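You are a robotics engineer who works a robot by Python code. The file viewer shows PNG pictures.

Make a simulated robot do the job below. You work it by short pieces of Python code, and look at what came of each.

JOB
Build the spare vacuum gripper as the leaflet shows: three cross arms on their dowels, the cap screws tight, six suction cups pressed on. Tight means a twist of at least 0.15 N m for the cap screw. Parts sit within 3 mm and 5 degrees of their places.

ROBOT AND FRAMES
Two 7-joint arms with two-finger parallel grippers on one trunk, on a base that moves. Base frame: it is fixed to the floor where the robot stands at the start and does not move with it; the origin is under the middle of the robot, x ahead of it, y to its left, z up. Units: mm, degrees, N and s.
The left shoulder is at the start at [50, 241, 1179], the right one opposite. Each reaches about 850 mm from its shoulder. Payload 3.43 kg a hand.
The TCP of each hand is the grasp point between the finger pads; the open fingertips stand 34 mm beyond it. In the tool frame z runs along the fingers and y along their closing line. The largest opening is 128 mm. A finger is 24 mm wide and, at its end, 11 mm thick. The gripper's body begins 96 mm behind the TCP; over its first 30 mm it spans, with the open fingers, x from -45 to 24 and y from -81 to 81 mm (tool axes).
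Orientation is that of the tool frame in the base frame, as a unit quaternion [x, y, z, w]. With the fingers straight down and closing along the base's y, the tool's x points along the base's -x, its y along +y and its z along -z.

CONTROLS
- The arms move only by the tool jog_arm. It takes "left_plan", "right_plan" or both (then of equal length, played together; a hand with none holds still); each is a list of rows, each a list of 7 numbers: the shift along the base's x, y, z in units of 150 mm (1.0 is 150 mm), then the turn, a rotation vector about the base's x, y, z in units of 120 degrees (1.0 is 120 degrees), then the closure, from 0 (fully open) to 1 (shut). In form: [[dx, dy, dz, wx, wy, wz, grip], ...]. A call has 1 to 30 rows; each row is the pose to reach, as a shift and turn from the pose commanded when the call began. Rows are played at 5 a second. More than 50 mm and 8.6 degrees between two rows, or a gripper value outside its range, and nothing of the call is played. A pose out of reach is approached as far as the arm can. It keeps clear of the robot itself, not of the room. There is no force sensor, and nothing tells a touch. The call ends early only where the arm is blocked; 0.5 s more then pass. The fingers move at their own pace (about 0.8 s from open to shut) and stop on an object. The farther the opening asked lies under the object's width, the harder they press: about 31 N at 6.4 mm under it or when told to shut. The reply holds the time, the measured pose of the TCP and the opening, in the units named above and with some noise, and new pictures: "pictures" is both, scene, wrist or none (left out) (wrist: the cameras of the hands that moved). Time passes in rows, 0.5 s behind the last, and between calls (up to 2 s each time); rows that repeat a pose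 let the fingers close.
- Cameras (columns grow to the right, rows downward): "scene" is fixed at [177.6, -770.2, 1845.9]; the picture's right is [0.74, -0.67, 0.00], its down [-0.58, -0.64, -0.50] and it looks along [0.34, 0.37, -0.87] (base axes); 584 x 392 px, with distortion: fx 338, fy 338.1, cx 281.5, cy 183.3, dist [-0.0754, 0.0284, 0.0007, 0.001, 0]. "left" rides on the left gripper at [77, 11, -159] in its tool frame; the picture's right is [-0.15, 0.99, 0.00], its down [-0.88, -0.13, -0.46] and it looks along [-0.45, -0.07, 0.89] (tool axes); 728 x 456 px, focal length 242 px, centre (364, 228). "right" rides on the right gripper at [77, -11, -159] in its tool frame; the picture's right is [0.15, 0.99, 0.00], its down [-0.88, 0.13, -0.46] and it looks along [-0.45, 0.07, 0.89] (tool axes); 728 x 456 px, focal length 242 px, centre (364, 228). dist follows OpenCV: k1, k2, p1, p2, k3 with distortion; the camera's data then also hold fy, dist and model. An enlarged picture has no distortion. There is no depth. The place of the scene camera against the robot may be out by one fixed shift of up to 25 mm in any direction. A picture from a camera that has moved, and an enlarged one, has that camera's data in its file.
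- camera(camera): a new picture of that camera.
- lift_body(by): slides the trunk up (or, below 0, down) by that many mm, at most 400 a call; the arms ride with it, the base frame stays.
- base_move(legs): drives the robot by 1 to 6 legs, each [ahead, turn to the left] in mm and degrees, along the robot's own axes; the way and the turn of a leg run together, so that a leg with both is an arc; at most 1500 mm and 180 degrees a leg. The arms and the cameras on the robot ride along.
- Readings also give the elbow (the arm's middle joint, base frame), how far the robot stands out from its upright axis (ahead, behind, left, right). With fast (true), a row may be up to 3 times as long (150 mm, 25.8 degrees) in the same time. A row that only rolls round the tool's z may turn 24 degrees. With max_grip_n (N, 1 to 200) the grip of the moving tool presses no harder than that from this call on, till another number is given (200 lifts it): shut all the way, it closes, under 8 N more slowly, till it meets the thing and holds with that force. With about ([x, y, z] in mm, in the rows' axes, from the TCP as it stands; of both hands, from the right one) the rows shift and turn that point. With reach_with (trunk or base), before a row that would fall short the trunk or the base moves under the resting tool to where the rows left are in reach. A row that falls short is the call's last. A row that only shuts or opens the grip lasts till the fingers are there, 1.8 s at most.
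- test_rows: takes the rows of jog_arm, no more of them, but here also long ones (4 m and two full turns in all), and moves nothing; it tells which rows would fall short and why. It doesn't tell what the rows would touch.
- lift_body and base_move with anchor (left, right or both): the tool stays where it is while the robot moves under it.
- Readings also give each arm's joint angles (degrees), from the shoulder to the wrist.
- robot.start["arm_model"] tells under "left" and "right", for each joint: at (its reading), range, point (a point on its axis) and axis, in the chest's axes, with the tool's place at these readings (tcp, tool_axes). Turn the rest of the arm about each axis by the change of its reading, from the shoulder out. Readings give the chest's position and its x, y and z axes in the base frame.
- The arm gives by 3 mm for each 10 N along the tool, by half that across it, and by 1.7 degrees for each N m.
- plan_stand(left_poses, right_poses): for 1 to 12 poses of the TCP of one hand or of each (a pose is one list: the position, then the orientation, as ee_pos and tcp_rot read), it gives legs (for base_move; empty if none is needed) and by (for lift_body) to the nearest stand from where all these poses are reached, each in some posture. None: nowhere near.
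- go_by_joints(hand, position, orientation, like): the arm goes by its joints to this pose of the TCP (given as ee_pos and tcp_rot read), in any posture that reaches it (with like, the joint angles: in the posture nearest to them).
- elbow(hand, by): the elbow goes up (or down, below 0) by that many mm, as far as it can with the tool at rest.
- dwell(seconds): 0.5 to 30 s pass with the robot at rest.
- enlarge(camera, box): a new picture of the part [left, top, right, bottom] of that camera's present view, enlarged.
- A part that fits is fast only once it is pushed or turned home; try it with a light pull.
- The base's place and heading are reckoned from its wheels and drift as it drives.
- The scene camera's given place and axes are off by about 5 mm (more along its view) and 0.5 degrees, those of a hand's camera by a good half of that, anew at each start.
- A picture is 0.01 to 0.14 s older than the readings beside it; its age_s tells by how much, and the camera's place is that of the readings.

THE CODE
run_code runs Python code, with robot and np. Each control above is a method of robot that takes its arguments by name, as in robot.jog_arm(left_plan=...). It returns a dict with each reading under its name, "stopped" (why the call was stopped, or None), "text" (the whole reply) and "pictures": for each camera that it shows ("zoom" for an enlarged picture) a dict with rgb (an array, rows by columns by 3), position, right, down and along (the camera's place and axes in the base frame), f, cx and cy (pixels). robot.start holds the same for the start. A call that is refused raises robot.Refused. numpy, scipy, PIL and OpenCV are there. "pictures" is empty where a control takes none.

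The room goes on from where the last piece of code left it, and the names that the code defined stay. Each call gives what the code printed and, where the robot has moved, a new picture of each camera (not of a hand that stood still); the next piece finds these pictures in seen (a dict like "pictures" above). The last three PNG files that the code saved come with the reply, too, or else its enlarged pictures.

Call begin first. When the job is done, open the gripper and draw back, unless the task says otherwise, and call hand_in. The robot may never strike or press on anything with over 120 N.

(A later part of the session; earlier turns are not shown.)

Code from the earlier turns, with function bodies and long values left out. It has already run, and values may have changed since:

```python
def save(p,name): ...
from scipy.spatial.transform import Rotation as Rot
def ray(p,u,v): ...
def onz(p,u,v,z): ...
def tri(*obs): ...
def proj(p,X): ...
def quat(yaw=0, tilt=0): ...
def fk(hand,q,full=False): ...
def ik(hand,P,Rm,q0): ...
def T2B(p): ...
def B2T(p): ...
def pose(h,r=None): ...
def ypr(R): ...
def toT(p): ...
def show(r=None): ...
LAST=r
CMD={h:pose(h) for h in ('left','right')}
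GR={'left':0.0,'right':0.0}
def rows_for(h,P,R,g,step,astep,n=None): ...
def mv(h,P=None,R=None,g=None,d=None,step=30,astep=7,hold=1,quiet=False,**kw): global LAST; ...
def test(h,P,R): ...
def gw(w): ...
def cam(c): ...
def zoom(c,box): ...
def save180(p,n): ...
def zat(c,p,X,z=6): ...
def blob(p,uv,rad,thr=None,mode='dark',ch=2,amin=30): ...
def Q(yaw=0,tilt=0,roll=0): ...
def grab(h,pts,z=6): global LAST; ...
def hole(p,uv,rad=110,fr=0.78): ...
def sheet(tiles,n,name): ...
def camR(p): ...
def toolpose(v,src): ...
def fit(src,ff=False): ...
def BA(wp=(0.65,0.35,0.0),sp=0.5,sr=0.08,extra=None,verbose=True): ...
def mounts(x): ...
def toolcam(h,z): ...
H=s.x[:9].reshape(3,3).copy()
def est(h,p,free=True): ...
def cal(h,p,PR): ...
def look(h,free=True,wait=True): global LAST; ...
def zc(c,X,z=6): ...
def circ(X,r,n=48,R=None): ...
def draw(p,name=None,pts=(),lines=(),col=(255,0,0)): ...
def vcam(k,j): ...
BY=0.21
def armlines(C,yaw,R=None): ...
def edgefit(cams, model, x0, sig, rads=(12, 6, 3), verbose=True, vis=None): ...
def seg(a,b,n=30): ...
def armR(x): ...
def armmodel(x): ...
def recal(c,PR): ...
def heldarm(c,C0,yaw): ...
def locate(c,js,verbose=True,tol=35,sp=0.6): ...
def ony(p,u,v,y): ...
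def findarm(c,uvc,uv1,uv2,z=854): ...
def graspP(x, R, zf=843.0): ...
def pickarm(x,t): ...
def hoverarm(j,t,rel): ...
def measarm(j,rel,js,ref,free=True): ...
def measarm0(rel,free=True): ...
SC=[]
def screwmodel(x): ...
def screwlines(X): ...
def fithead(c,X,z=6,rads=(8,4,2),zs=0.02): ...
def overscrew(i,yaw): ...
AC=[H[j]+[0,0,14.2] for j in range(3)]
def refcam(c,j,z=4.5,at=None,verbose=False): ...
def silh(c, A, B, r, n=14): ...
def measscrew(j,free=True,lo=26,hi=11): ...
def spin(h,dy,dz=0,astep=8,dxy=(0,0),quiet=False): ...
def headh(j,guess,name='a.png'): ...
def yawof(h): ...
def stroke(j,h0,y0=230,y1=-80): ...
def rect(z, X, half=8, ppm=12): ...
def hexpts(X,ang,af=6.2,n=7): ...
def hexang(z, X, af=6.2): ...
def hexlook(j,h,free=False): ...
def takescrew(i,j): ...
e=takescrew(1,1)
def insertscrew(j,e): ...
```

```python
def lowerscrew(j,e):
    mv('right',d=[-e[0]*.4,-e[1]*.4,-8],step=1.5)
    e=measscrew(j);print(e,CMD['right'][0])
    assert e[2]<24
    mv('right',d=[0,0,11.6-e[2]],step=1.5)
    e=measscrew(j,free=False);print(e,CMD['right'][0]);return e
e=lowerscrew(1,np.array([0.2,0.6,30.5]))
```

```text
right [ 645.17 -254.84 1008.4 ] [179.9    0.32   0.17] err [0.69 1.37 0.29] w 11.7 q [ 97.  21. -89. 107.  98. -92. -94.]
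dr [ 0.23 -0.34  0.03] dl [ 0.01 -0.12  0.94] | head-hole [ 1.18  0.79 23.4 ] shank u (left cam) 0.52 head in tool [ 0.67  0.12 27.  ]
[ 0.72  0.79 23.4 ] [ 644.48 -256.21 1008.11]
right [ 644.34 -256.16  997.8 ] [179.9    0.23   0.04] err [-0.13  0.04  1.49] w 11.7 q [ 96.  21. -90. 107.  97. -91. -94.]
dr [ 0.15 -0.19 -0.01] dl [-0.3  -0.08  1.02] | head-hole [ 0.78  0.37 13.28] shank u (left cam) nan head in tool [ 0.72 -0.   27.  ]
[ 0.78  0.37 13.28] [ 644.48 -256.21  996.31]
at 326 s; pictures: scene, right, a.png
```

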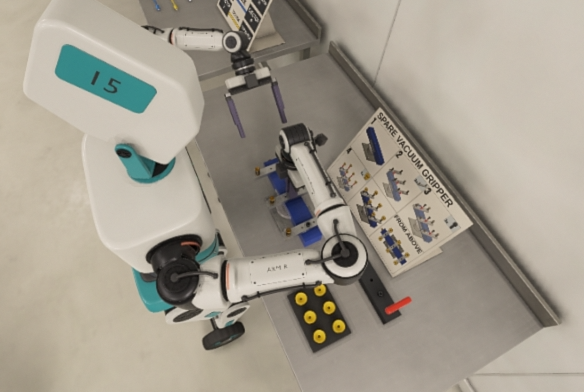

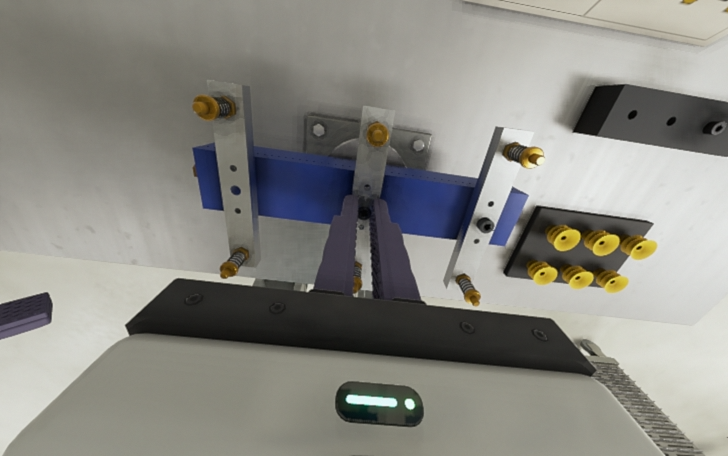

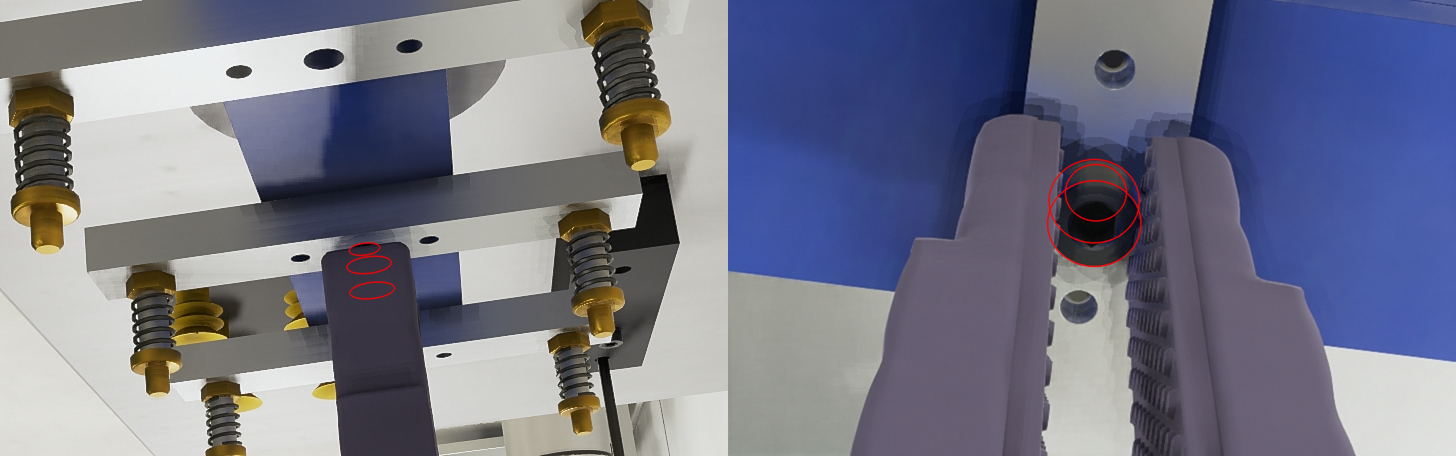

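```python
def startscrew(j,y1):
    mv('right',d=[0,0,-0.8],quiet=True)
    spin('right',y1-180,-0.9,astep=10)
    z0=pose('right')[0][2];zc0=CMD['right'][0][2]
    mv('right',d=[0,0,z0+3-zc0],step=1);print('rise under pull',pose('right')[0][2]-z0)
    mv('right',d=[0,0,-3],step=2,quiet=True)
    mv('right',g=gw(34),hold=2,quiet=True)
    mv('right',[AC[j][0],AC[j][1],997],quiet=True)
    spin('right',90-yawof('right'),astep=20,quiet=True)
    return headh(j,12)
h=startscrew(1,-72)
```

```text
right [ 643.21 -254.33  997.8 ] [53.95  0.44 -0.14] err [-1.26  1.88  2.74] w 11.7 q [100.  22. -94. 108.  99. -87.  32.]
right [ 642.8  -254.99  996.9 ] [-71.88   0.08   0.57] err [-1.68  1.22  2.29] w 11.7 q [ 107.   21. -101.  108.  103.  -81.  156.]
right [ 642.89 -254.96  997.  ] [-72.04   0.08   0.24] err [-1.58  1.25 -2.9 ] w 11.7 q [ 107.   20. -101.  108.  103.  -81.  156.]
rise under pull 0.10000000000002274
head top above arm 11.71 u 0.44
at 339 s; pictures: scene, right, a.png
```

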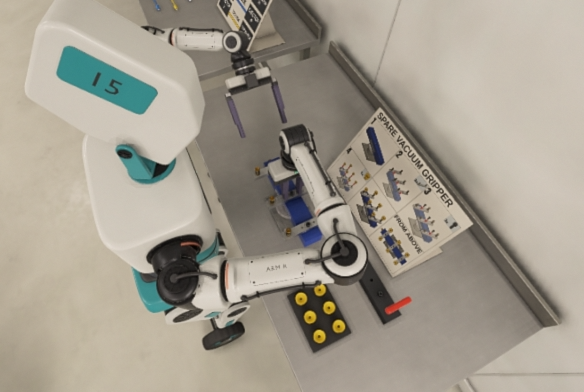

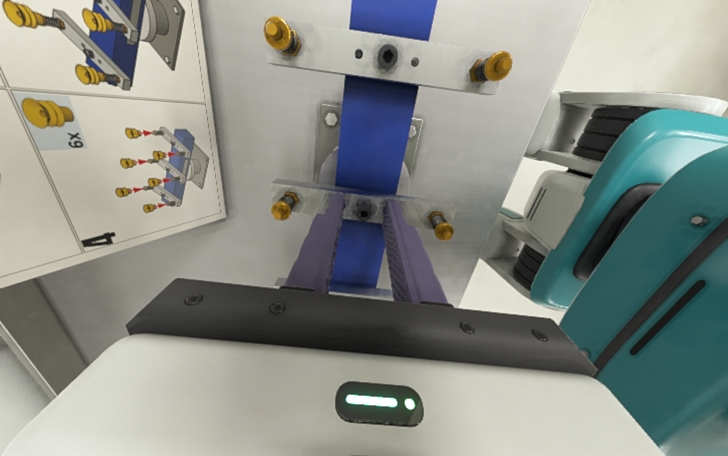

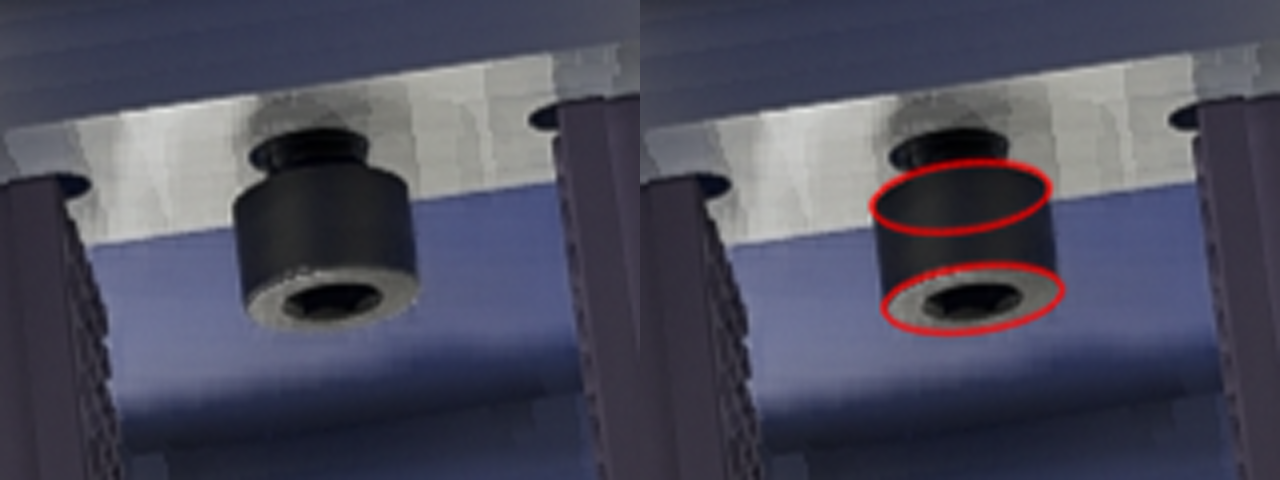

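```python
for k in range(3): h=stroke(1,h,238,-72)
h=stroke(1,h,238,-52)
```

```text
right [ 644.6  -255.34  995.1 ] [-121.92    0.15    0.07] err [ 0.18  0.46 -1.4 ] w 11.5 q [  94.   21.  -87.  107.   94.  -93. -152.]
right [ 644.63 -255.12  994.7 ] [134.6    0.1    0.06] err [ 0.21  0.68 -1.44] w 11.5 q [ 96.  22. -90. 107.  96. -90. -49.]
right [ 644.22 -254.84  994.5 ] [31.41  0.01  0.11] err [-0.2   0.97 -1.28] w 11.5 q [101.  21. -95. 107. 100. -86.  54.]
right [ 643.97 -255.02  994.2 ] [-71.96   0.08   0.24] err [-0.45  0.78 -1.23] w 11.5 q [ 107.   21. -101.  108.  103.  -81.  156.]
head top above arm 10.5 u 0.41
right [ 644.69 -255.63  993.6 ] [-121.92    0.08    0.22] err [ 0.27  0.17 -1.68] w 11.9 q [  93.   21.  -87.  107.   94.  -93. -152.]
right [ 644.57 -255.56  993.2 ] [134.7   -0.07  -0.32] err [ 0.15  0.24 -1.72] w 11.9 q [ 93.  22. -89. 108.  93. -91. -48.]
right [ 644.31 -256.39  993.1 ] [31.53  0.34 -0.04] err [-0.11 -0.58 -1.46] w 11.8 q [ 94.  22. -91. 108.  94. -89.  55.]
right [ 644.09 -256.67  992.9 ] [-71.96   0.16   0.32] err [-0.33 -0.87 -1.31] w 11.5 q [ 97.  22. -93. 108.  96. -88. 158.]
head top above arm 9.8 u 0.32
right [ 643.81 -255.81  993.  ] [-122.18   -0.03    0.25] err [-0.61 -0.01 -1.59] w 12.0 q [  88.   21.  -85.  108.   90.  -95. -151.]
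right [ 643.02 -255.65  992.9 ] [134.35   0.18  -0.29] err [-1.4   0.15 -1.33] w 11.9 q [ 86.  21. -82. 108.  88. -97. -48.]
right [ 643.27 -255.15  993.2 ] [31.41  0.01  0.11] err [-1.15  0.65 -0.67] w 11.9 q [  83.   21.  -80.  108.   86. -100.   55.]
right [ 643.24 -255.05  993.2 ] [-71.96   0.16   0.  ] err [-1.18  0.75 -0.31] w 11.7 q [  82.   20.  -77.  107.   85. -102.  158.]
head top above arm 8.83 u -0.16
right [ 644.89 -254.3   992.7 ] [-121.67    0.15    0.07] err [ 0.47  1.5  -1.39] w 12.0 q [  84.   21.  -81.  108.   87.  -99. -152.]
right [ 644.67 -254.27  992.3 ] [141.23  -0.3   -0.16] err [ 0.25  1.53 -1.53] w 11.9 q [ 83.  21. -80. 108.  86. -99. -55.]
right [ 644.89 -254.3   992.2 ] [44.69  0.09 -0.14] err [ 0.47  1.5  -1.38] w 11.6 q [  83.   20.  -79.  108.   86. -100.   42.]
right [ 642.87 -253.6   993.1 ] [-52.01   0.19   0.13] err [-1.55  2.21 -0.23] w 11.8 q [  83.   21.  -80.  108.   86. -100.  138.]
head top above arm 7.97 u -0.23
at 403 s; pictures: scene, right, a.png
```

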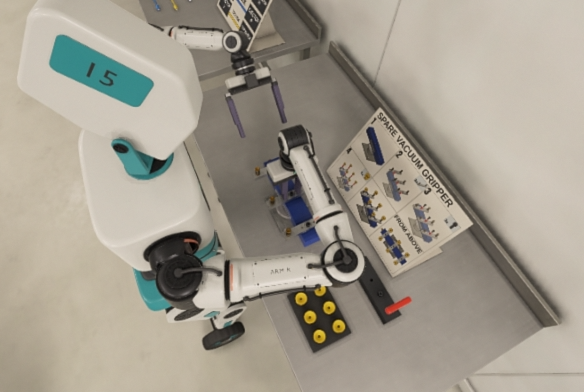

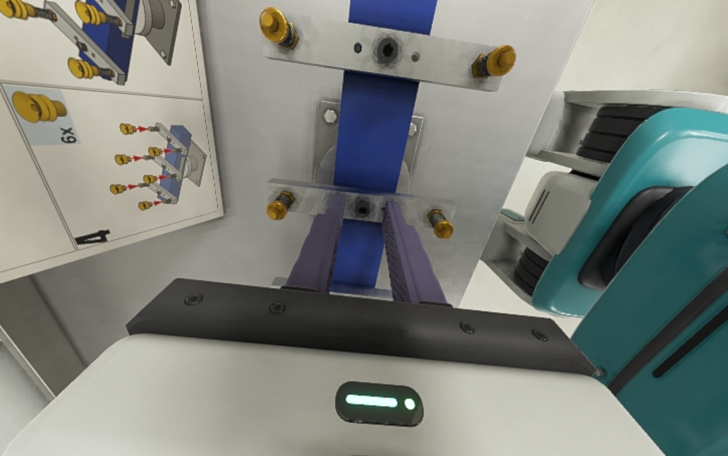

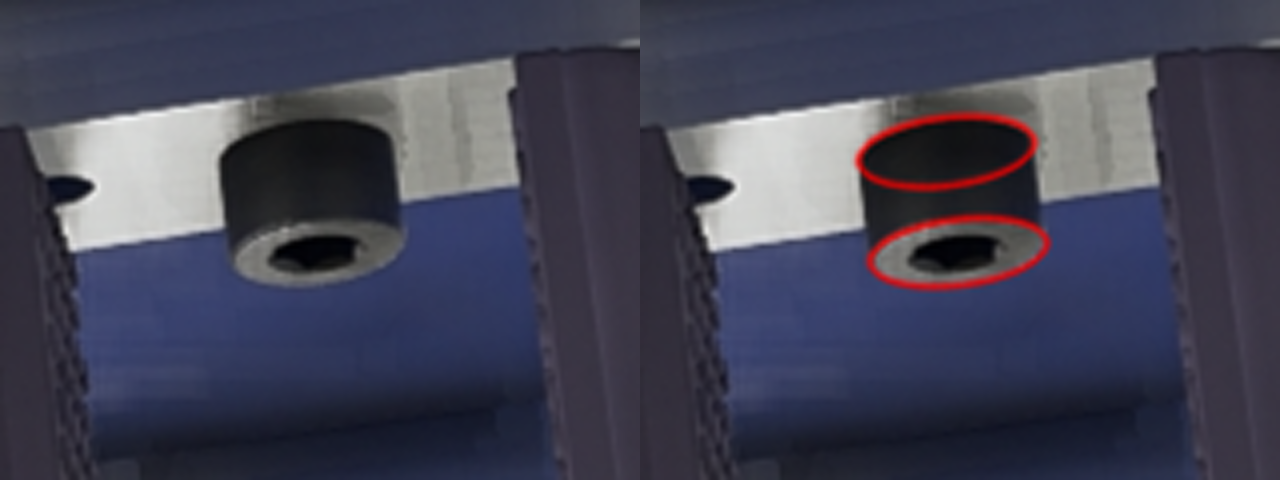

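```python
print(B2T(LAST['right_elbow']))
mv('right',d=[0,0,65])
mv('right',[700,-470,1060],Q(0))
mv('left',[645,85,1062],Q(-90,45))
mv('right',[SC[2][0],SC[2][1],1050],Q(-90))
print(B2T(LAST['right_elbow']))
overscrew(2,-90)
```

```text
[ 602.37 -552.71 1187.2 ]
right [ 642.74 -255.11 1055.9 ] [90.06  0.21 -0.29] err [-1.69  0.69 -2.43] w 33.8 q [  94.   21.  -80.  106.   97. -100.   -4.]
right [ 699.53 -470.13 1056.8 ] [0.14 0.04 0.47] err [-0.47 -0.13 -3.2 ] w 33.8 q [  94.   53.  -80.  106.   96. -102.   53.]
left [ 645.87   84.98 1062.5 ] [-90.05  45.16   0.01] err [ 0.87 -0.02  0.5 ] w 127.9 q [ 72.  84. -68. 104. 132. -80. -73.]
right [ 754.37 -616.42 1049.4 ] [-90.03  -0.25   0.04] err [-0.07 -0.84 -0.6 ] w 33.8 q [  91.   60.  -79.   85.   90. -102.  114.]
[ 479.69 -717.15 1222.6 ]
right [ 754.09 -614.3  1028.5 ] [-90.03  -0.25   0.04] err [-0.35  1.28 -1.5 ] w 31.6 q [  89.   61.  -79.   85.   89. -100.  114.]
right [ 753.24 -614.27  934.9 ] [-90.03  -0.23  -0.12] err [-1.2   1.31 -0.1 ] w 31.6 q [ 78.  61. -81.  86.  85. -88. 114.]
right [ 754.03 -613.48  920.6 ] [-90.03  -0.23  -0.12] err [-0.41  2.1  -1.4 ] w 31.6 q [ 77.  61. -82.  85.  84. -86. 114.]
head [ 754.94 -615.55  883.63] tcp [ 754.34 -614.42  921.31] d [  0.6   -1.13 -37.67]
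right [ 755.04 -615.26  910.2 ] [-90.03  -0.25   0.04] err [ 0.18  1.12 -1.69] w 31.6 q [ 76.  61. -82.  85.  84. -85. 114.]
head [ 754.98 -615.79  883.63] tcp [ 755.15 -615.78  911.01] d [ -0.17  -0.01 -27.38]
at 418 s; pictures: scene, right, left, a.png
```

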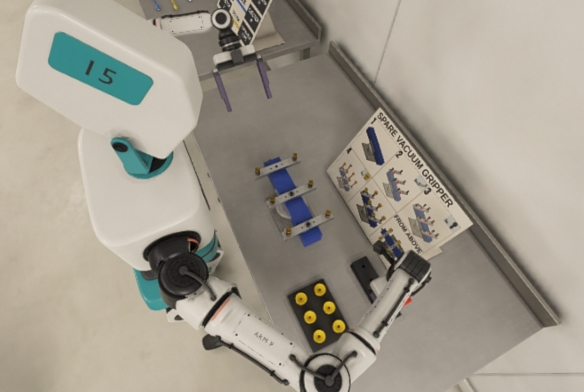

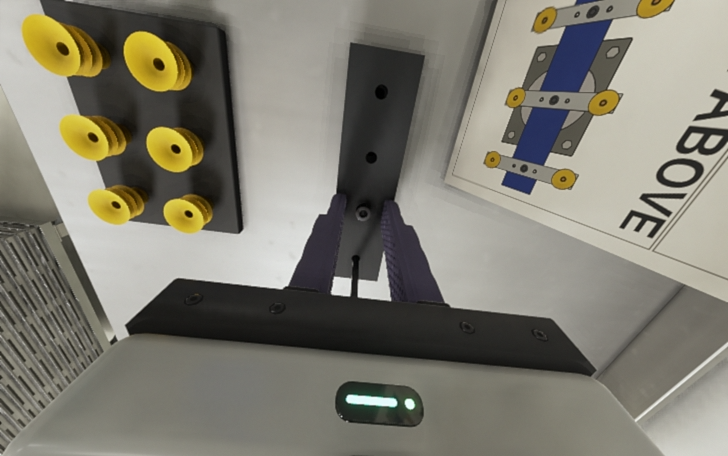

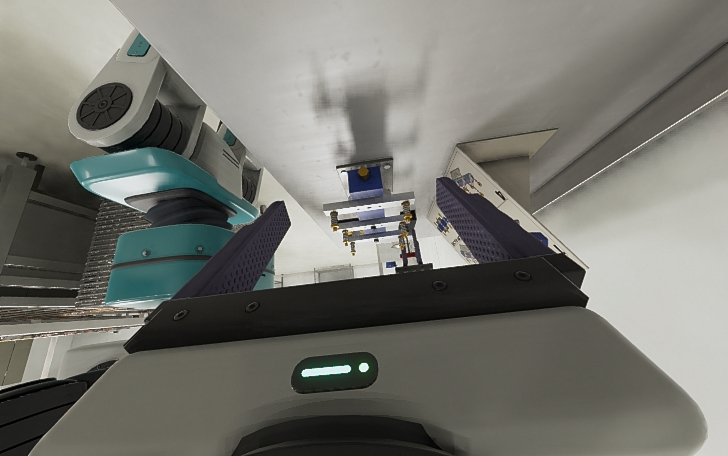

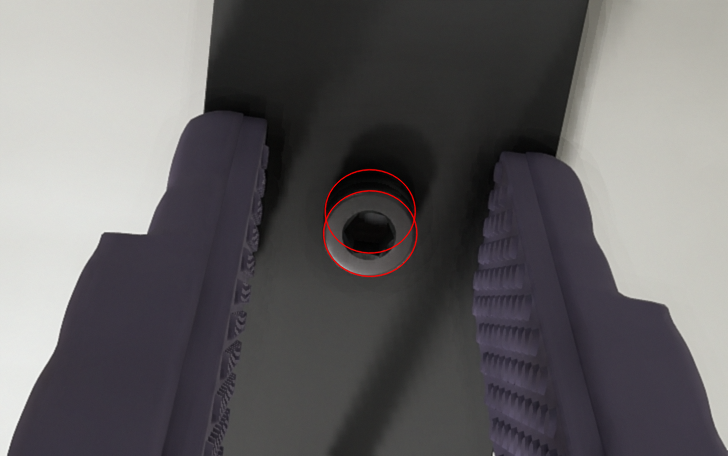

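```python
e=takescrew(2,0)
```

```text
right [ 754.97 -615.38  910.2 ] [-90.03  -0.25   0.04] err [ 0.11  0.99 -1.69] w 11.9 q [ 76.  61. -82.  85.  84. -85. 114.]
right [ 754.53 -616.26  944.7 ] [-90.03  -0.25   0.04] err [-0.33  0.11 -2.19] w 11.9 q [ 79.  61. -80.  86.  85. -90. 114.]
right [ 644.39 -145.52 1069.  ] [ 0.25 -0.02  0.11] err [ 0.39 -0.12 -1.  ] w 11.9 q [  96.    0.  -79.   88.   95. -101.   88.]
right [ 641.83 -144.78 1015.4 ] [179.9    0.13  -0.09] err [-2.17  0.61 -2.6 ] w 11.9 q [ 89.   1. -83.  90.  89. -97. -91.]
dr [1.58 0.47 0.18] dl [ 1.25 -0.31  0.16] | head-hole [-2.38  0.07 31.62] shank u (left cam) -2.9 head in tool [ 0.1   0.15 27.  ]
[-2.75  0.07 31.62]
at 431 s; pictures: scene, right, a.png
```

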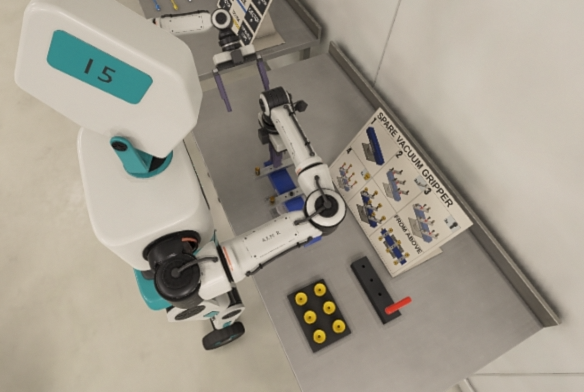

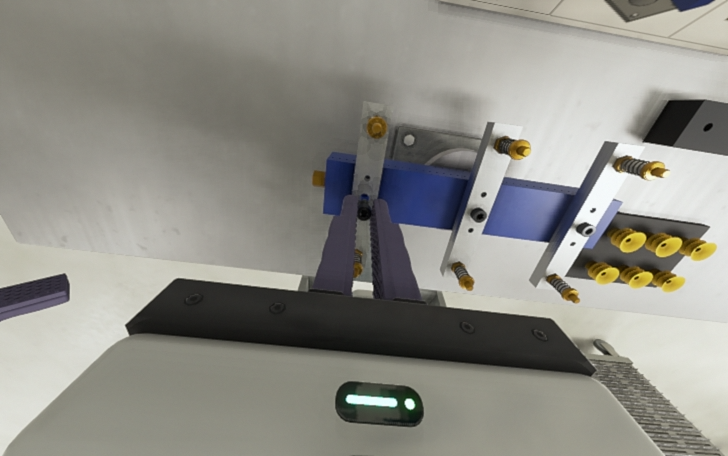

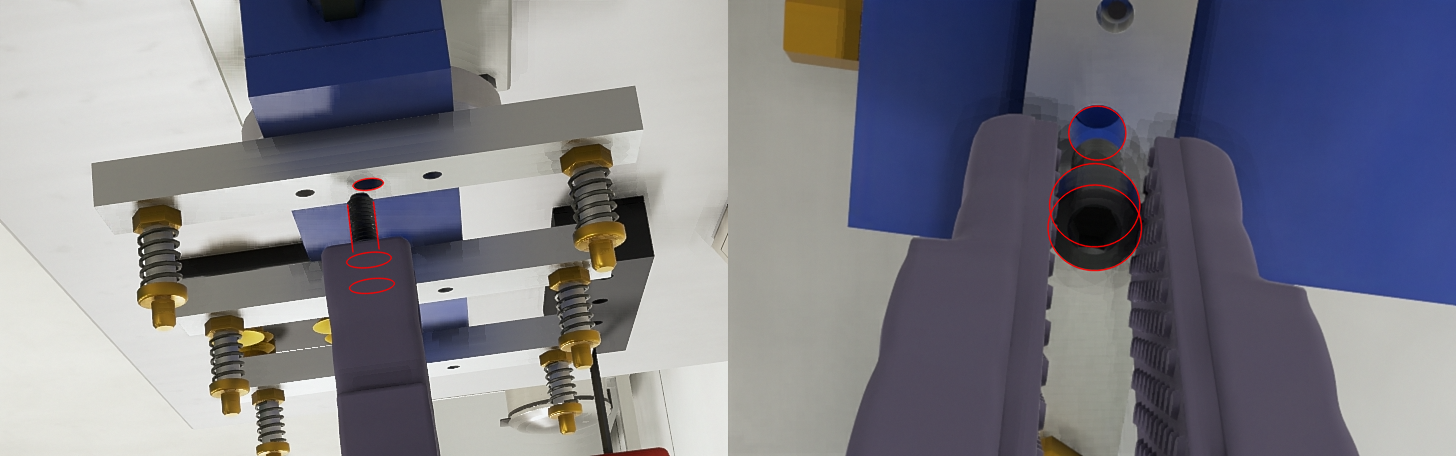

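```python
mv('right',d=[2.4,0,-1],step=2)
e=measscrew(0);print(e)
if np.abs(e[:2]).max()>0.85:
    mv('right',d=[-e[0]*.7,-e[1]*.7,0],step=2);e=measscrew(0);print(e)
if np.abs(e[:2]).max()<=0.85: e=lowerscrew(0,e)
```

```text
right [ 643.72 -146.68 1014.5 ] [-179.99    0.24   -0.08] err [-2.68 -1.29 -2.5 ] w 11.9 q [ 89.   1. -83.  90.  89. -97. -91.]
dr [ 1.1  -0.49  0.1 ] dl [ 1.26 -0.23  0.17] | head-hole [ 0.14  0.1  30.87] shank u (left cam) -0.41 head in tool [ 0.12  0.14 27.  ]
[-0.24  0.1  30.87]
right [ 645.27 -145.33 1008.1 ] [179.9    0.13  -0.09] err [-1.22  0.1  -0.9 ] w 11.9 q [ 88.   1. -83.  89.  88. -97. -92.]
dr [ 1.16 -0.23 -0.02] dl [ 1.32 -0.16  0.22] | head-hole [ 1.27  0.45 23.46] shank u (left cam) 0.91 head in tool [ 0.11  0.13 27.  ]
[ 1.02  0.45 23.46] [ 646.49 -145.43 1009.  ]
right [ 645.74 -146.12  998.  ] [-179.99    0.23    0.04] err [-0.75 -0.69  0.86] w 12.1 q [ 87.   1. -84.  90.  88. -96. -92.]
dr [1.4 0.  0. ] dl [ 1.37 -0.18  0.29] | head-hole [ 0.07 -0.36 13.07] shank u (left cam) nan head in tool [-0.6   0.18 27.  ]
[ 0.07 -0.36 13.07] [ 646.49 -145.43  997.14]
at 437 s; pictures: scene, right, a.png
```

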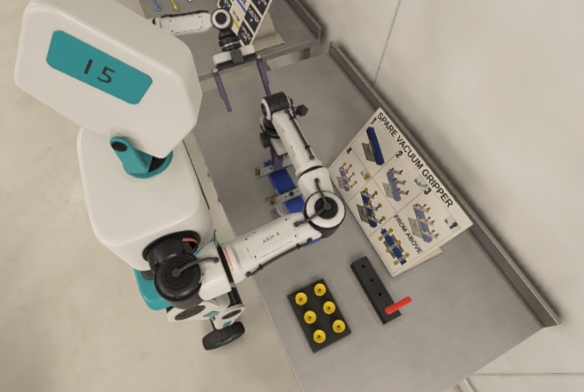

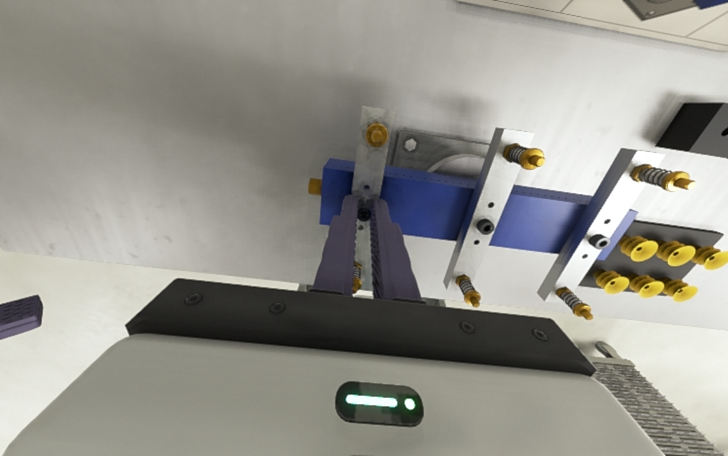

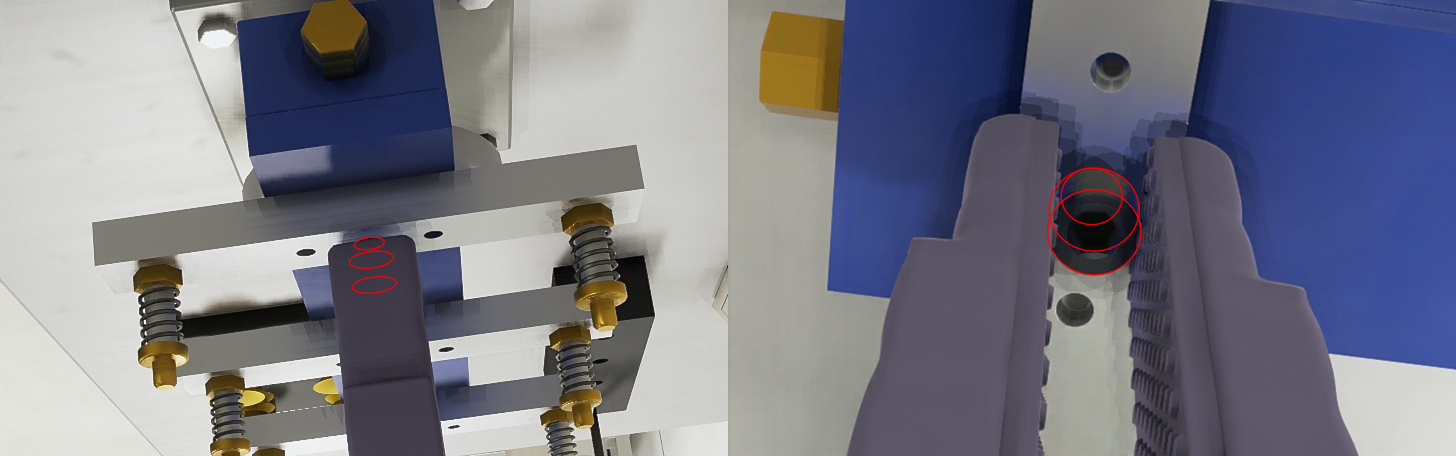

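```python
AC[0]=AC[0]+[1.1,0,0]
mv('right',d=[-0.8,0,-0.8],quiet=True)
h=startscrew(0,-72)
```

```text
right [ 644.19 -146.21  996.7 ] [54.31 -0.25 -0.04] err [-1.5  -0.78  1.61] w 12.0 q [ 86.   1. -82.  90.  86. -98.  34.]
right [ 643.41 -144.78  997.  ] [-71.96   0.08   0.08] err [-2.29  0.65  2.36] w 11.7 q [  83.    0.  -79.   90.   83. -101.  160.]
right [ 643.44 -144.88  997.  ] [-71.96   0.08  -0.08] err [-2.25  0.55 -3.  ] w 11.7 q [  83.    0.  -79.   90.   83. -101.  161.]
rise under pull 0.0
head top above arm 12.14 u -0.16
at 451 s; pictures: scene, right, a.png
```

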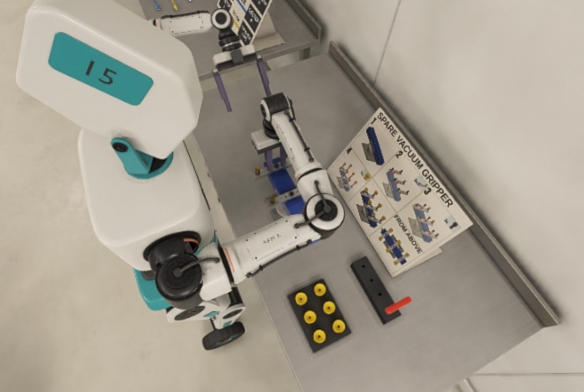

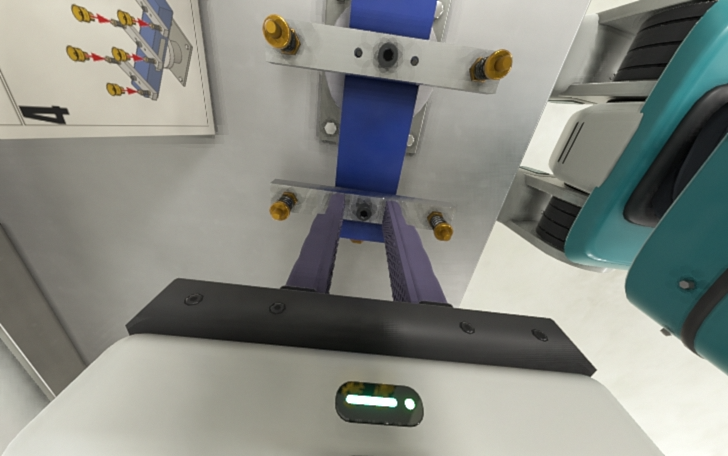

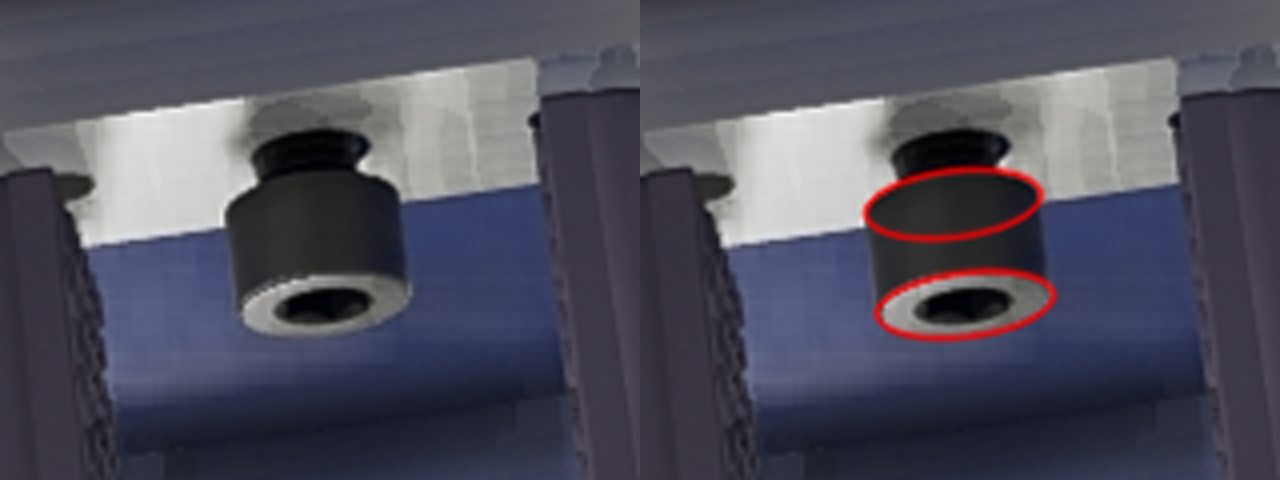

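```python
for k in range(3): h=stroke(0,h,238,-72)
h=stroke(0,h,238,-72)
```

```text
right [ 644.33 -144.69  994.9 ] [-122.18    0.12    0.32] err [-0.77  0.7  -1.97] w 12.2 q [  89.    1.  -84.   90.   88.  -96. -149.]
right [ 645.3  -146.37  994.6 ] [134.76  -0.28   0.23] err [ 0.2  -0.98 -1.91] w 12.1 q [ 86.   0. -82.  90.  86. -99. -46.]
right [ 643.18 -146.02  994.6 ] [31.06  0.23 -0.03] err [-1.91 -0.62 -1.55] w 12.1 q [ 85.   1. -81.  90.  85. -99.  58.]
right [ 642.93 -145.26  994.5 ] [-72.12   0.08   0.08] err [-2.16  0.14 -1.29] w 12.1 q [  83.    0.  -79.   90.   83. -101.  161.]
head top above arm 11.0 u -0.12
right [ 644.74 -144.98  994.2 ] [-122.07    0.25    0.03] err [-0.36  0.41 -1.53] w 12.1 q [  86.    0.  -82.   90.   86.  -98. -149.]
right [ 644.96 -145.33  993.9 ] [134.35   0.04   0.16] err [-0.14  0.06 -1.47] w 12.1 q [  83.    0.  -78.   90.   83. -101.  -46.]
right [ 644.13 -146.02  993.6 ] [31.29 -0.11  0.01] err [-0.97 -0.63 -1.41] w 12.0 q [  77.   -1.  -73.   90.   77. -107.   56.]
right [ 644.04 -145.74  993.2 ] [-71.8    0.32  -0.  ] err [-1.06 -0.34 -1.46] w 12.0 q [  82.   -0.  -78.   90.   82. -102.  160.]
head top above arm 9.86 u -0.08
right [ 644.58 -144.82  992.9 ] [-122.03    0.32   -0.12] err [-0.52  0.57 -1.69] w 12.3 q [  87.    1.  -83.   90.   87.  -97. -149.]
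right [ 644.67 -145.74  994.1 ] [134.35  -0.22   0.13] err [-0.43 -0.35 -0.13] w 12.3 q [ 88.   1. -83.  90.  88. -97. -46.]
right [ 643.85 -146.11  992.5 ] [31.06  0.11 -0.01] err [-1.25 -0.72 -1.37] w 12.3 q [ 85.   1. -81.  90.  85. -99.  58.]
right [ 644.86 -145.36  993.8 ] [-72.29  -0.08  -0.08] err [-0.24  0.03  0.29] w 12.2 q [  81.   -0.  -78.   90.   81. -102.  160.]
STOPPED stopped in row 6 (right hand): the arm was blocked; the commanded pose is now the measured one
right [ 653.21 -145.46  992.4 ] [61.63  0.55  0.15] err [ 8.11 -0.06 -1.11] w 85.8 q [ 86.   1. -81.  89.  85. -98.  26.]
head top above arm 8.77 u -0.23
STOPPED stopped in row 3 (right hand): the arm was blocked; the commanded pose is now the measured one
right [ 676.49 -143.91  996.  ] [69.16  1.98 -1.7 ] err [23.28  1.55  3.6 ] w 72.7 q [ 87.   1. -81.  87.  84. -97.  16.]
STOPPED stopped in row 2 (right hand): the arm was blocked; the commanded pose is now the measured one
right [ 658.72 -143.65  997.9 ] [71.72  2.71 -1.24] err [13.62  1.75  3.87] w 37.2 q [ 87.   2. -81.  90.  85. -97.  15.]
right [ 646.37 -139.7   997.7 ] [72.18  2.52  1.16] err [-12.35   3.94  -0.2 ] w 10.5 q [ 86.   1. -80.  89.  87. -97.  15.]
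right [ 669.3  -146.69  999.5 ] [-32.72   2.83  -2.21] err [10.58 -3.05  1.85] w 0.1 q [  83.   -3.  -77.   83.   80. -106.  117.]
right [ 669.08 -146.03  997.8 ] [-95.41   2.91  -2.45] err [10.36 -2.38  0.4 ] w 0.1 q [  71.   -7.  -64.   80.   67. -116.  174.]
right [ 669.15 -145.9   997.8 ] [-95.41   2.91  -2.45] err [10.43 -2.26  0.65] w 0.1 q [  71.   -7.  -64.   80.   67. -116.  174.]
head top above arm 8.14 u -0.21
at 514 s; pictures: scene, right, a.png
```

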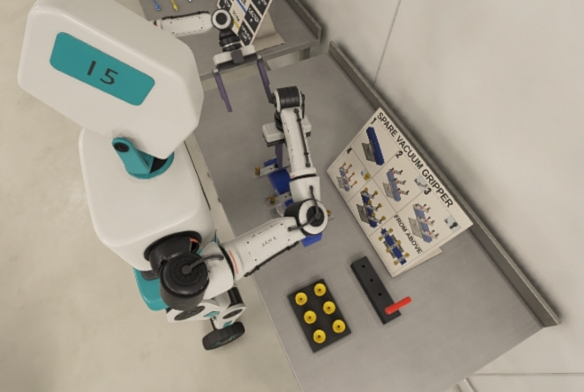

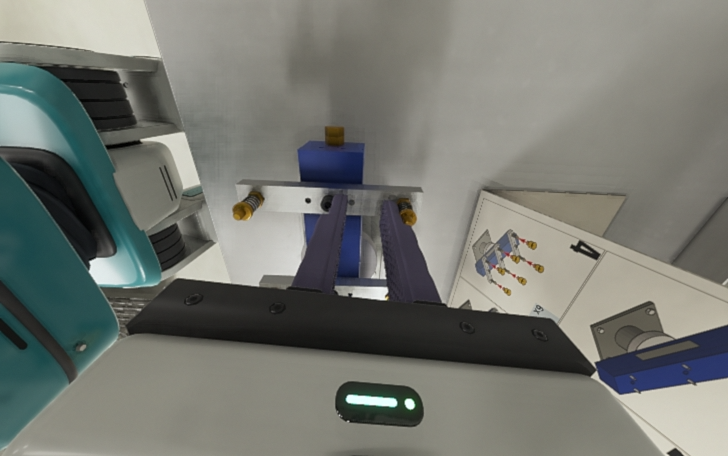

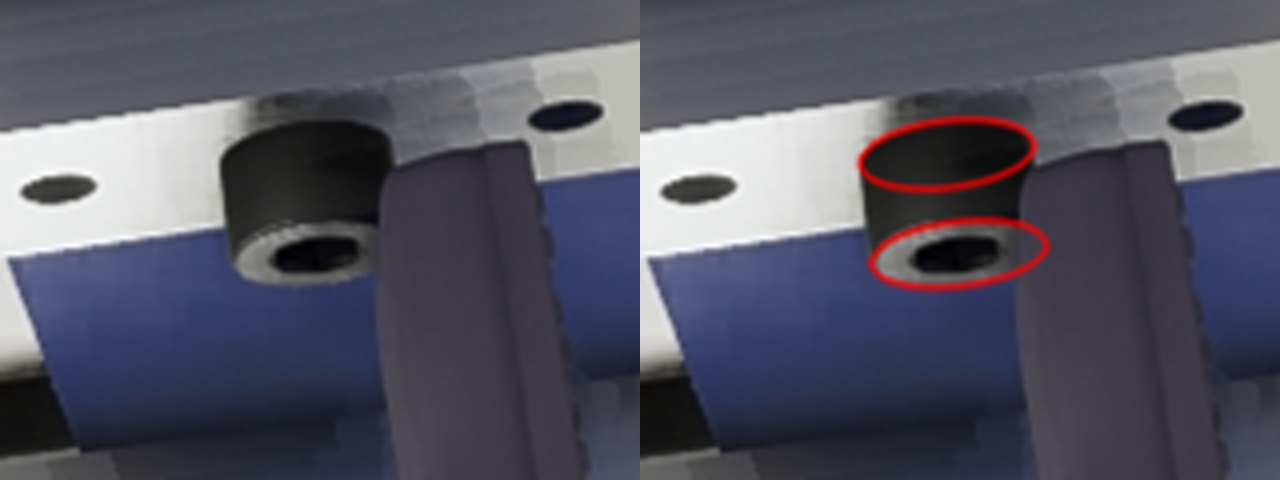

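```python
LAST=robot.dwell(seconds=0.5);print(LAST['text']);show();print(CMD['right'][0],ypr(CMD['right'][1]),GR)
cl=look('left',wait=False);save(zc(cl,AC[0]+[10,0,20],3.5),'a.png')
cr=look('right',free=False,wait=False);save(zc(cr,AC[0]+[10,0,10],3),'b.png')
```

```text
time: 514.5
left_ee_pos: [641.7, -120.4, 1061.6]
left_tcp_rot: [0.749, 0.54, -0.311, 0.223]
left_gripper_width: 127.9
left_joint angles: [62.2, 83.9, -57.0, 103.8, 131.2, -81.1, -72.3]
left_elbow: [443.0, 200.3, 1199.8]
right_ee_pos: [594.9, -351.9, 998.1]
right_tcp_rot: [0.838, 0.544, -0.028, 0.004]
right_gripper_width: 28.9
right_joint angles: [71.7, -6.6, -63.8, 80.0, 66.3, -116.1, 173.5]
right_elbow: [447.5, -574.6, 1125.5]
trunk travel left (down, up): [-383.0, 18.0]
robot x, y, heading: [175.8, -285.8, -18.0]
stands out: [488.0, 280.0, 606.0, 297.0]
chest position: [178.0, -287.3, 1212.9]
chest axes: [[0.9498, -0.3129, -0.0014], [0.3129, 0.9498, 0.0001], [0.0013, -0.0006, 1.0]]
left [ 647.2    86.05 1061.6 ] [-90.16  45.02  -0.15] w 127.9 q [ 62.  84. -57. 104. 131. -81. -72.]
right [ 675.05 -148.49  998.1 ] [-95.78   2.94  -1.36] w 28.9 q [  72.   -7.  -64.   80.   66. -116.  174.]
[ 658.72 -143.65  997.15] [90.    2.71 -1.24] {'left': 0.0, 'right': 0.734375}
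at 515 s; pictures: scene, a.png, b.png
```

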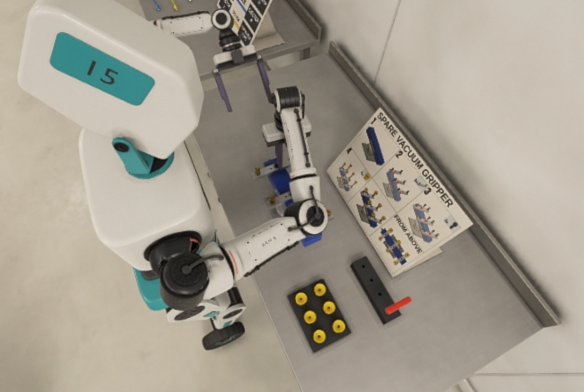

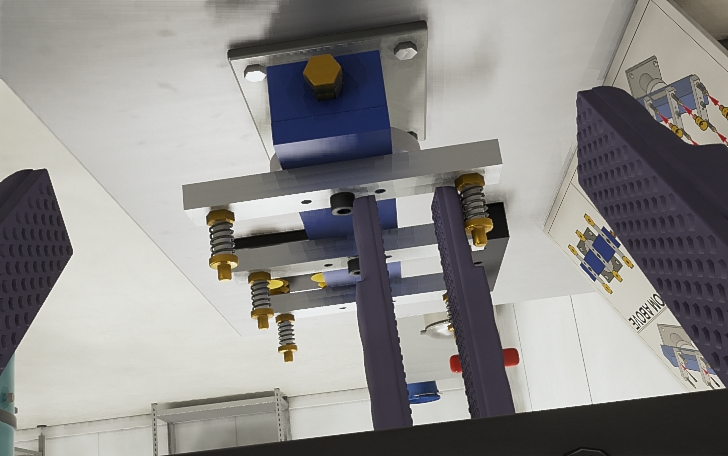

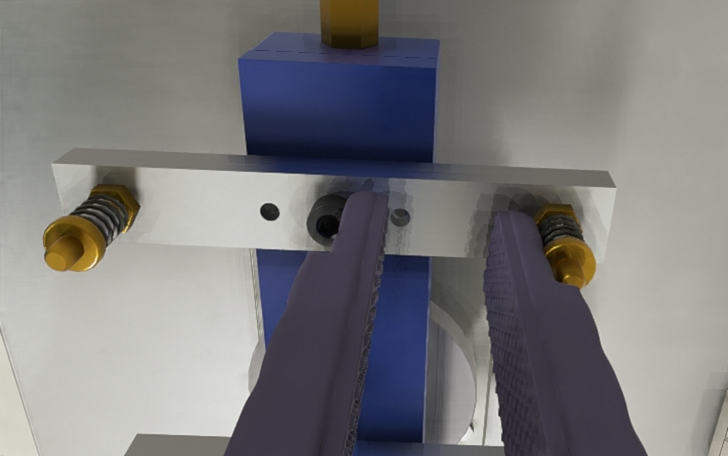

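```python
g=gw(6)
r=robot.jog_arm(right_plan=[[0,0,0,0,0,0,g]]*4);LAST=r;GR['right']=g;print(r['text'][:600]);show()
```

```text
time: 515.9
left_ee_pos: [639.9, -121.0, 1062.2]
left_tcp_rot: [0.749, 0.541, -0.311, 0.225]
left_gripper_width: 127.9
left_joint angles: [62.2, 83.9, -57.0, 103.8, 131.2, -81.1, -72.3]
left_elbow: [443.0, 200.3, 1199.8]
right_ee_pos: [591.3, -348.0, 998.3]
right_tcp_rot: [0.836, 0.547, -0.035, -0.003]
right_gripper_width: 5.9
right_joint angles: [71.6, -7.0, -63.8, 79.7, 67.3, -116.3, 173.5]
right_elbow: [445.3, -570.0, 1123.7]
right joints allow a turn about the tool's z of: [0.0, -350.0]
trunk travel left (down, up): [-383.0, 18.0]
robot x, y, heading: [175.8, -285.8, -18.0]
stands out: [48
left [ 645.68   84.92 1062.2 ] [-90.14  45.12   0.04] w 127.9 q [ 62.  84. -57. 104. 131. -81. -72.]
right [ 670.41 -145.91  998.3 ] [-95.34   3.17  -2.49] w 5.9 q [  72.   -7.  -64.   80.   67. -116.  174.]
at 516 s; pictures: scene, right
```

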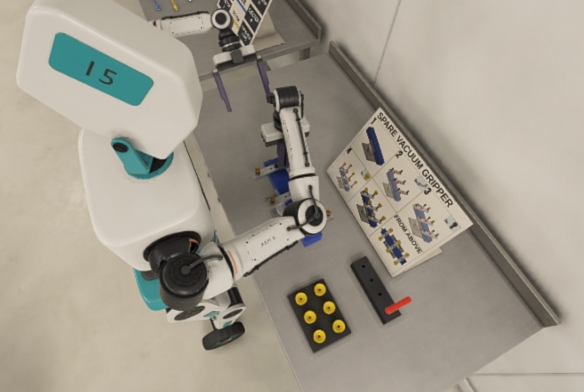

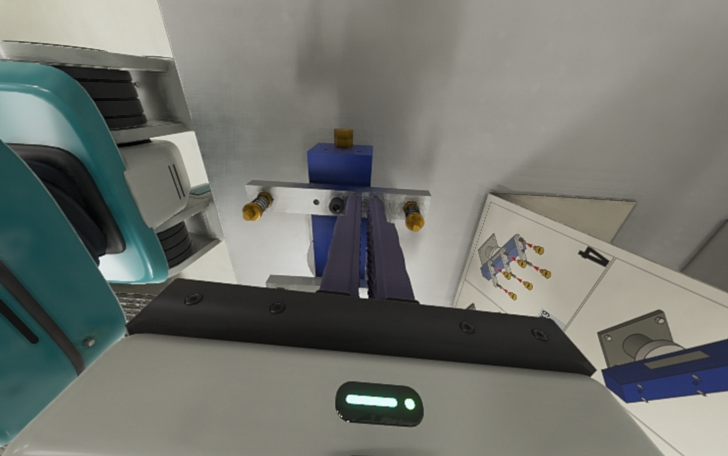

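```python
CMD['right']=pose('right')
_mv=mv
def mv(h,P=None,R=None,g=None,d=None,step=30,astep=7,hold=1,quiet=False,tol=7,**kw):
    global LAST
    P0,R0_=CMD[h]
    P=P0.copy() if P is None else np.array(P,float)
    if d is not None: P=P+np.array(d,float)
    R=R0_ if R is None else R
    g=GR[h] if g is None else g
    n=max(1,int(np.ceil(max(np.linalg.norm(P-P0)/step,np.degrees((R*R0_.inv()).magnitude())/astep))))
    if n+hold>30:
        mv(h,(P+P0)/2,Rot.from_rotvec((R*R0_.inv()).as_rotvec()/2)*R0_,g,None,step,astep,0,True,tol,**kw)
        return mv(h,P,R,g,None,step,astep,hold,quiet,tol,**kw)
    rows=rows_for(h,P,R,g,step,astep,n);rows+=[rows[-1]]*hold
    r=robot.jog_arm(**{h+'_plan':rows},**kw);LAST=r;GR[h]=g;CMD[h]=(P,R)
    Pm,Rm=pose(h);bad=r['stopped'] or np.linalg.norm(Pm-P)>tol or np.degrees((Rm*R.inv()).magnitude())>3
    if not quiet or bad: print(h,Pm,ypr(Rm),'err',Pm-P,'w',r[h+'_gripper_width'],'q',np.array(r[h+'_joint angles']).round())
    if bad:
        if r['stopped']: CMD[h]=(Pm,Rm)
        print(r['text'][:300]);raise RuntimeError('halt: '+str(r['stopped']))
    return r
mv('right',d=[0,0,70],R=Rot.from_euler('z',8,degrees=True)*CMD['right'][1],step=12)
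errs=[];rerr=[]
for P,y in (([660,-250,1080],-40),([680,-400,1070],0),([700,-500,1080],20),([720,-560,1060],0),([690,-520,1090],-20),([740,-600,1070],0)):
    mv('right',P,Q(y));LAST=robot.dwell(seconds=0.5);p=cam('right');Pe,Re=est('right',p,free=False)
    errs.append(Pe-CMD['right'][0]);rerr.append((Re*CMD['right'][1].inv()).as_rotvec())
print(np.mean(errs,0),np.std(errs,0),np.degrees(np.mean(rerr,0)))
CMD['right']=(CMD['right'][0]+np.mean(errs,0),Rot.from_rotvec(np.mean(rerr,0))*CMD['right'][1])
print(B2T(LAST['right_elbow']),LAST['trunk travel left (down, up)'])
```

```text
right [ 669.49 -146.   1067.9 ] [-87.36   2.94  -2.38] err [-0.92 -0.09 -0.4 ] w 5.9 q [  85.   -6.  -67.   78.   81. -116.  169.]
right [ 659.41 -252.05 1080.7 ] [-40.11  -0.37   0.19] err [-0.59 -2.05  0.7 ] w 5.9 q [  98.   19.  -80.  101.  100. -100.  123.]
right [ 679.46 -398.83 1069.  ] [ 0.01 -0.49  0.15] err [-0.54  1.17 -1.  ] w 5.9 q [  93.   44.  -77.  109.   98. -104.   66.]
right [ 699.57 -500.65 1079.6 ] [19.92 -0.46  0.12] err [-0.43 -0.65 -0.4 ] w 5.9 q [  92.   56.  -74.  104.   96. -107.   29.]
right [ 719.75 -561.07 1058.9 ] [ 0.01 -0.17  0.32] err [-0.25 -1.07 -1.1 ] w 5.9 q [  89.   61.  -74.   98.   92. -105.   37.]
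right [ 686.91 -518.81 1089.1 ] [-20.08  -0.15   0.07] err [-3.09  1.19 -0.9 ] w 5.9 q [  93.   60.  -73.  106.   97. -108.   67.]
right [ 739.63 -600.74 1069.4 ] [-0.1  -0.75  0.34] err [-0.37 -0.74 -0.6 ] w 5.9 q [  90.   60.  -73.   88.   90. -107.   28.]
[-0.42 -0.63 -0.67] [0.94 1.12 0.79] [ 0.15  0.32 -0.07]
[ 477.22 -717.02 1220.5 ] [-383.0, 18.0]
at 529 s; pictures: scene, right
```

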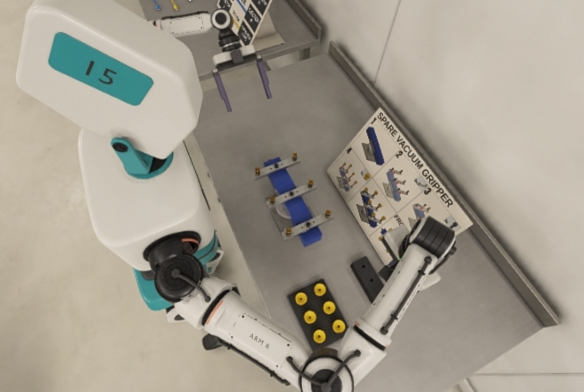

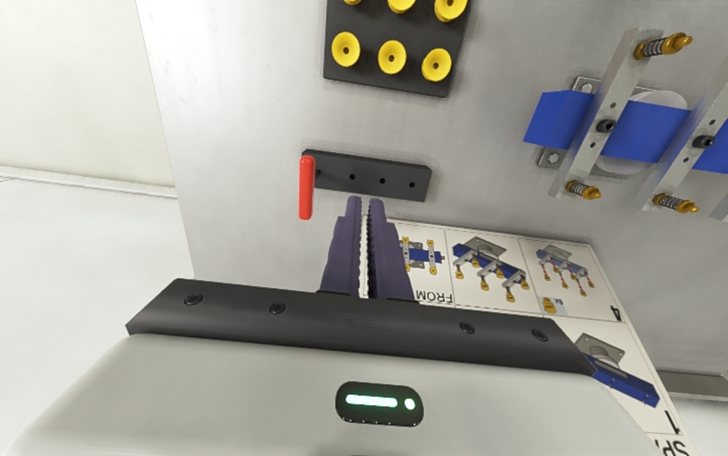

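```python
tiles=[];big=[];HEX={};SX={}
mv('left',[645,120,1062],quiet=True)
for j in (2,1,0):
    mv('right',[AC[j][0]+77,AC[j][1]+11,1045],Q(0),g=gw(70))
    cr=look('right');z=zc(cr,AC[j],2.0)
    x=edgefit([zc(cr,AC[j],2.6)],armmodel,np.r_[AC[j],BY,0,0],np.array([1,1,.3,1,.1,.1]),rads=(6,4,2));print(j,'arm',x[:3]-H[j],x[3])
    big.append(draw(z,lines=armlines(x[:3],x[3])))
    X,zr=fithead(cr,np.r_[x[:2],AC[j][2]+8],rads=(6,4,2));SX[j]=X;print('head',X-H[j],hexang(zr,X,6.0))
    im=rect(zr,X,ppm=24).astype(float);tiles.append(np.clip((im/np.percentile(im[80:300,80:300],97))**0.7*220,0,255).astype('uint8'))
sheet(tiles,3,'a.png');sheet([b[:,200:530] for b in big],3,'b.png')
```

```text
right [ 720.22 -353.43 1044.8 ] [-0.1  -0.21 -0.15] err [-1.62  1.77 -0.2 ] w 70.4 q [  87.   32.  -74.   98.   89. -105.   65.]
fit [ 644.4  -366.53  957.85    1.41    0.      0.  ] n 154 med px 0.4
2 arm [-0.44 -0.33 14.19] 1.4137394563835477
head [-0.72 -0.3  22.2 ] (np.float64(12.0), np.float32(1.34))
right [ 719.78 -244.2  1047.3 ] [-0.1  -0.19 -0.26] err [-1.64  0.6   2.3 ] w 70.4 q [  88.   14.  -75.   87.   87. -105.   72.]
fit [ 644.62 -256.15  957.88    1.43   -0.      0.  ] n 160 med px 0.32
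1 arm [ 0.2  -0.35 14.2 ] 1.429898339861953
head [-0.29 -0.4  22.2 ] (np.float64(15.0), np.float32(1.34))
right [ 723.36 -134.39 1046.7 ] [-0.1  -0.21 -0.15] err [1.27 0.   1.7 ] w 70.4 q [ 94.  -5. -82.  67.  90. -99.  72.]
fit [ 644.66 -146.23  957.81    0.46    0.     -0.  ] n 138 med px 0.37
0 arm [ 0.66 -0.84 14.19] 0.46045991813216064
head [ 0.19 -1.12 22.2 ] (np.float64(27.0), np.float32(1.31))
at 536 s; pictures: scene, right, left, a.png, b.png
```

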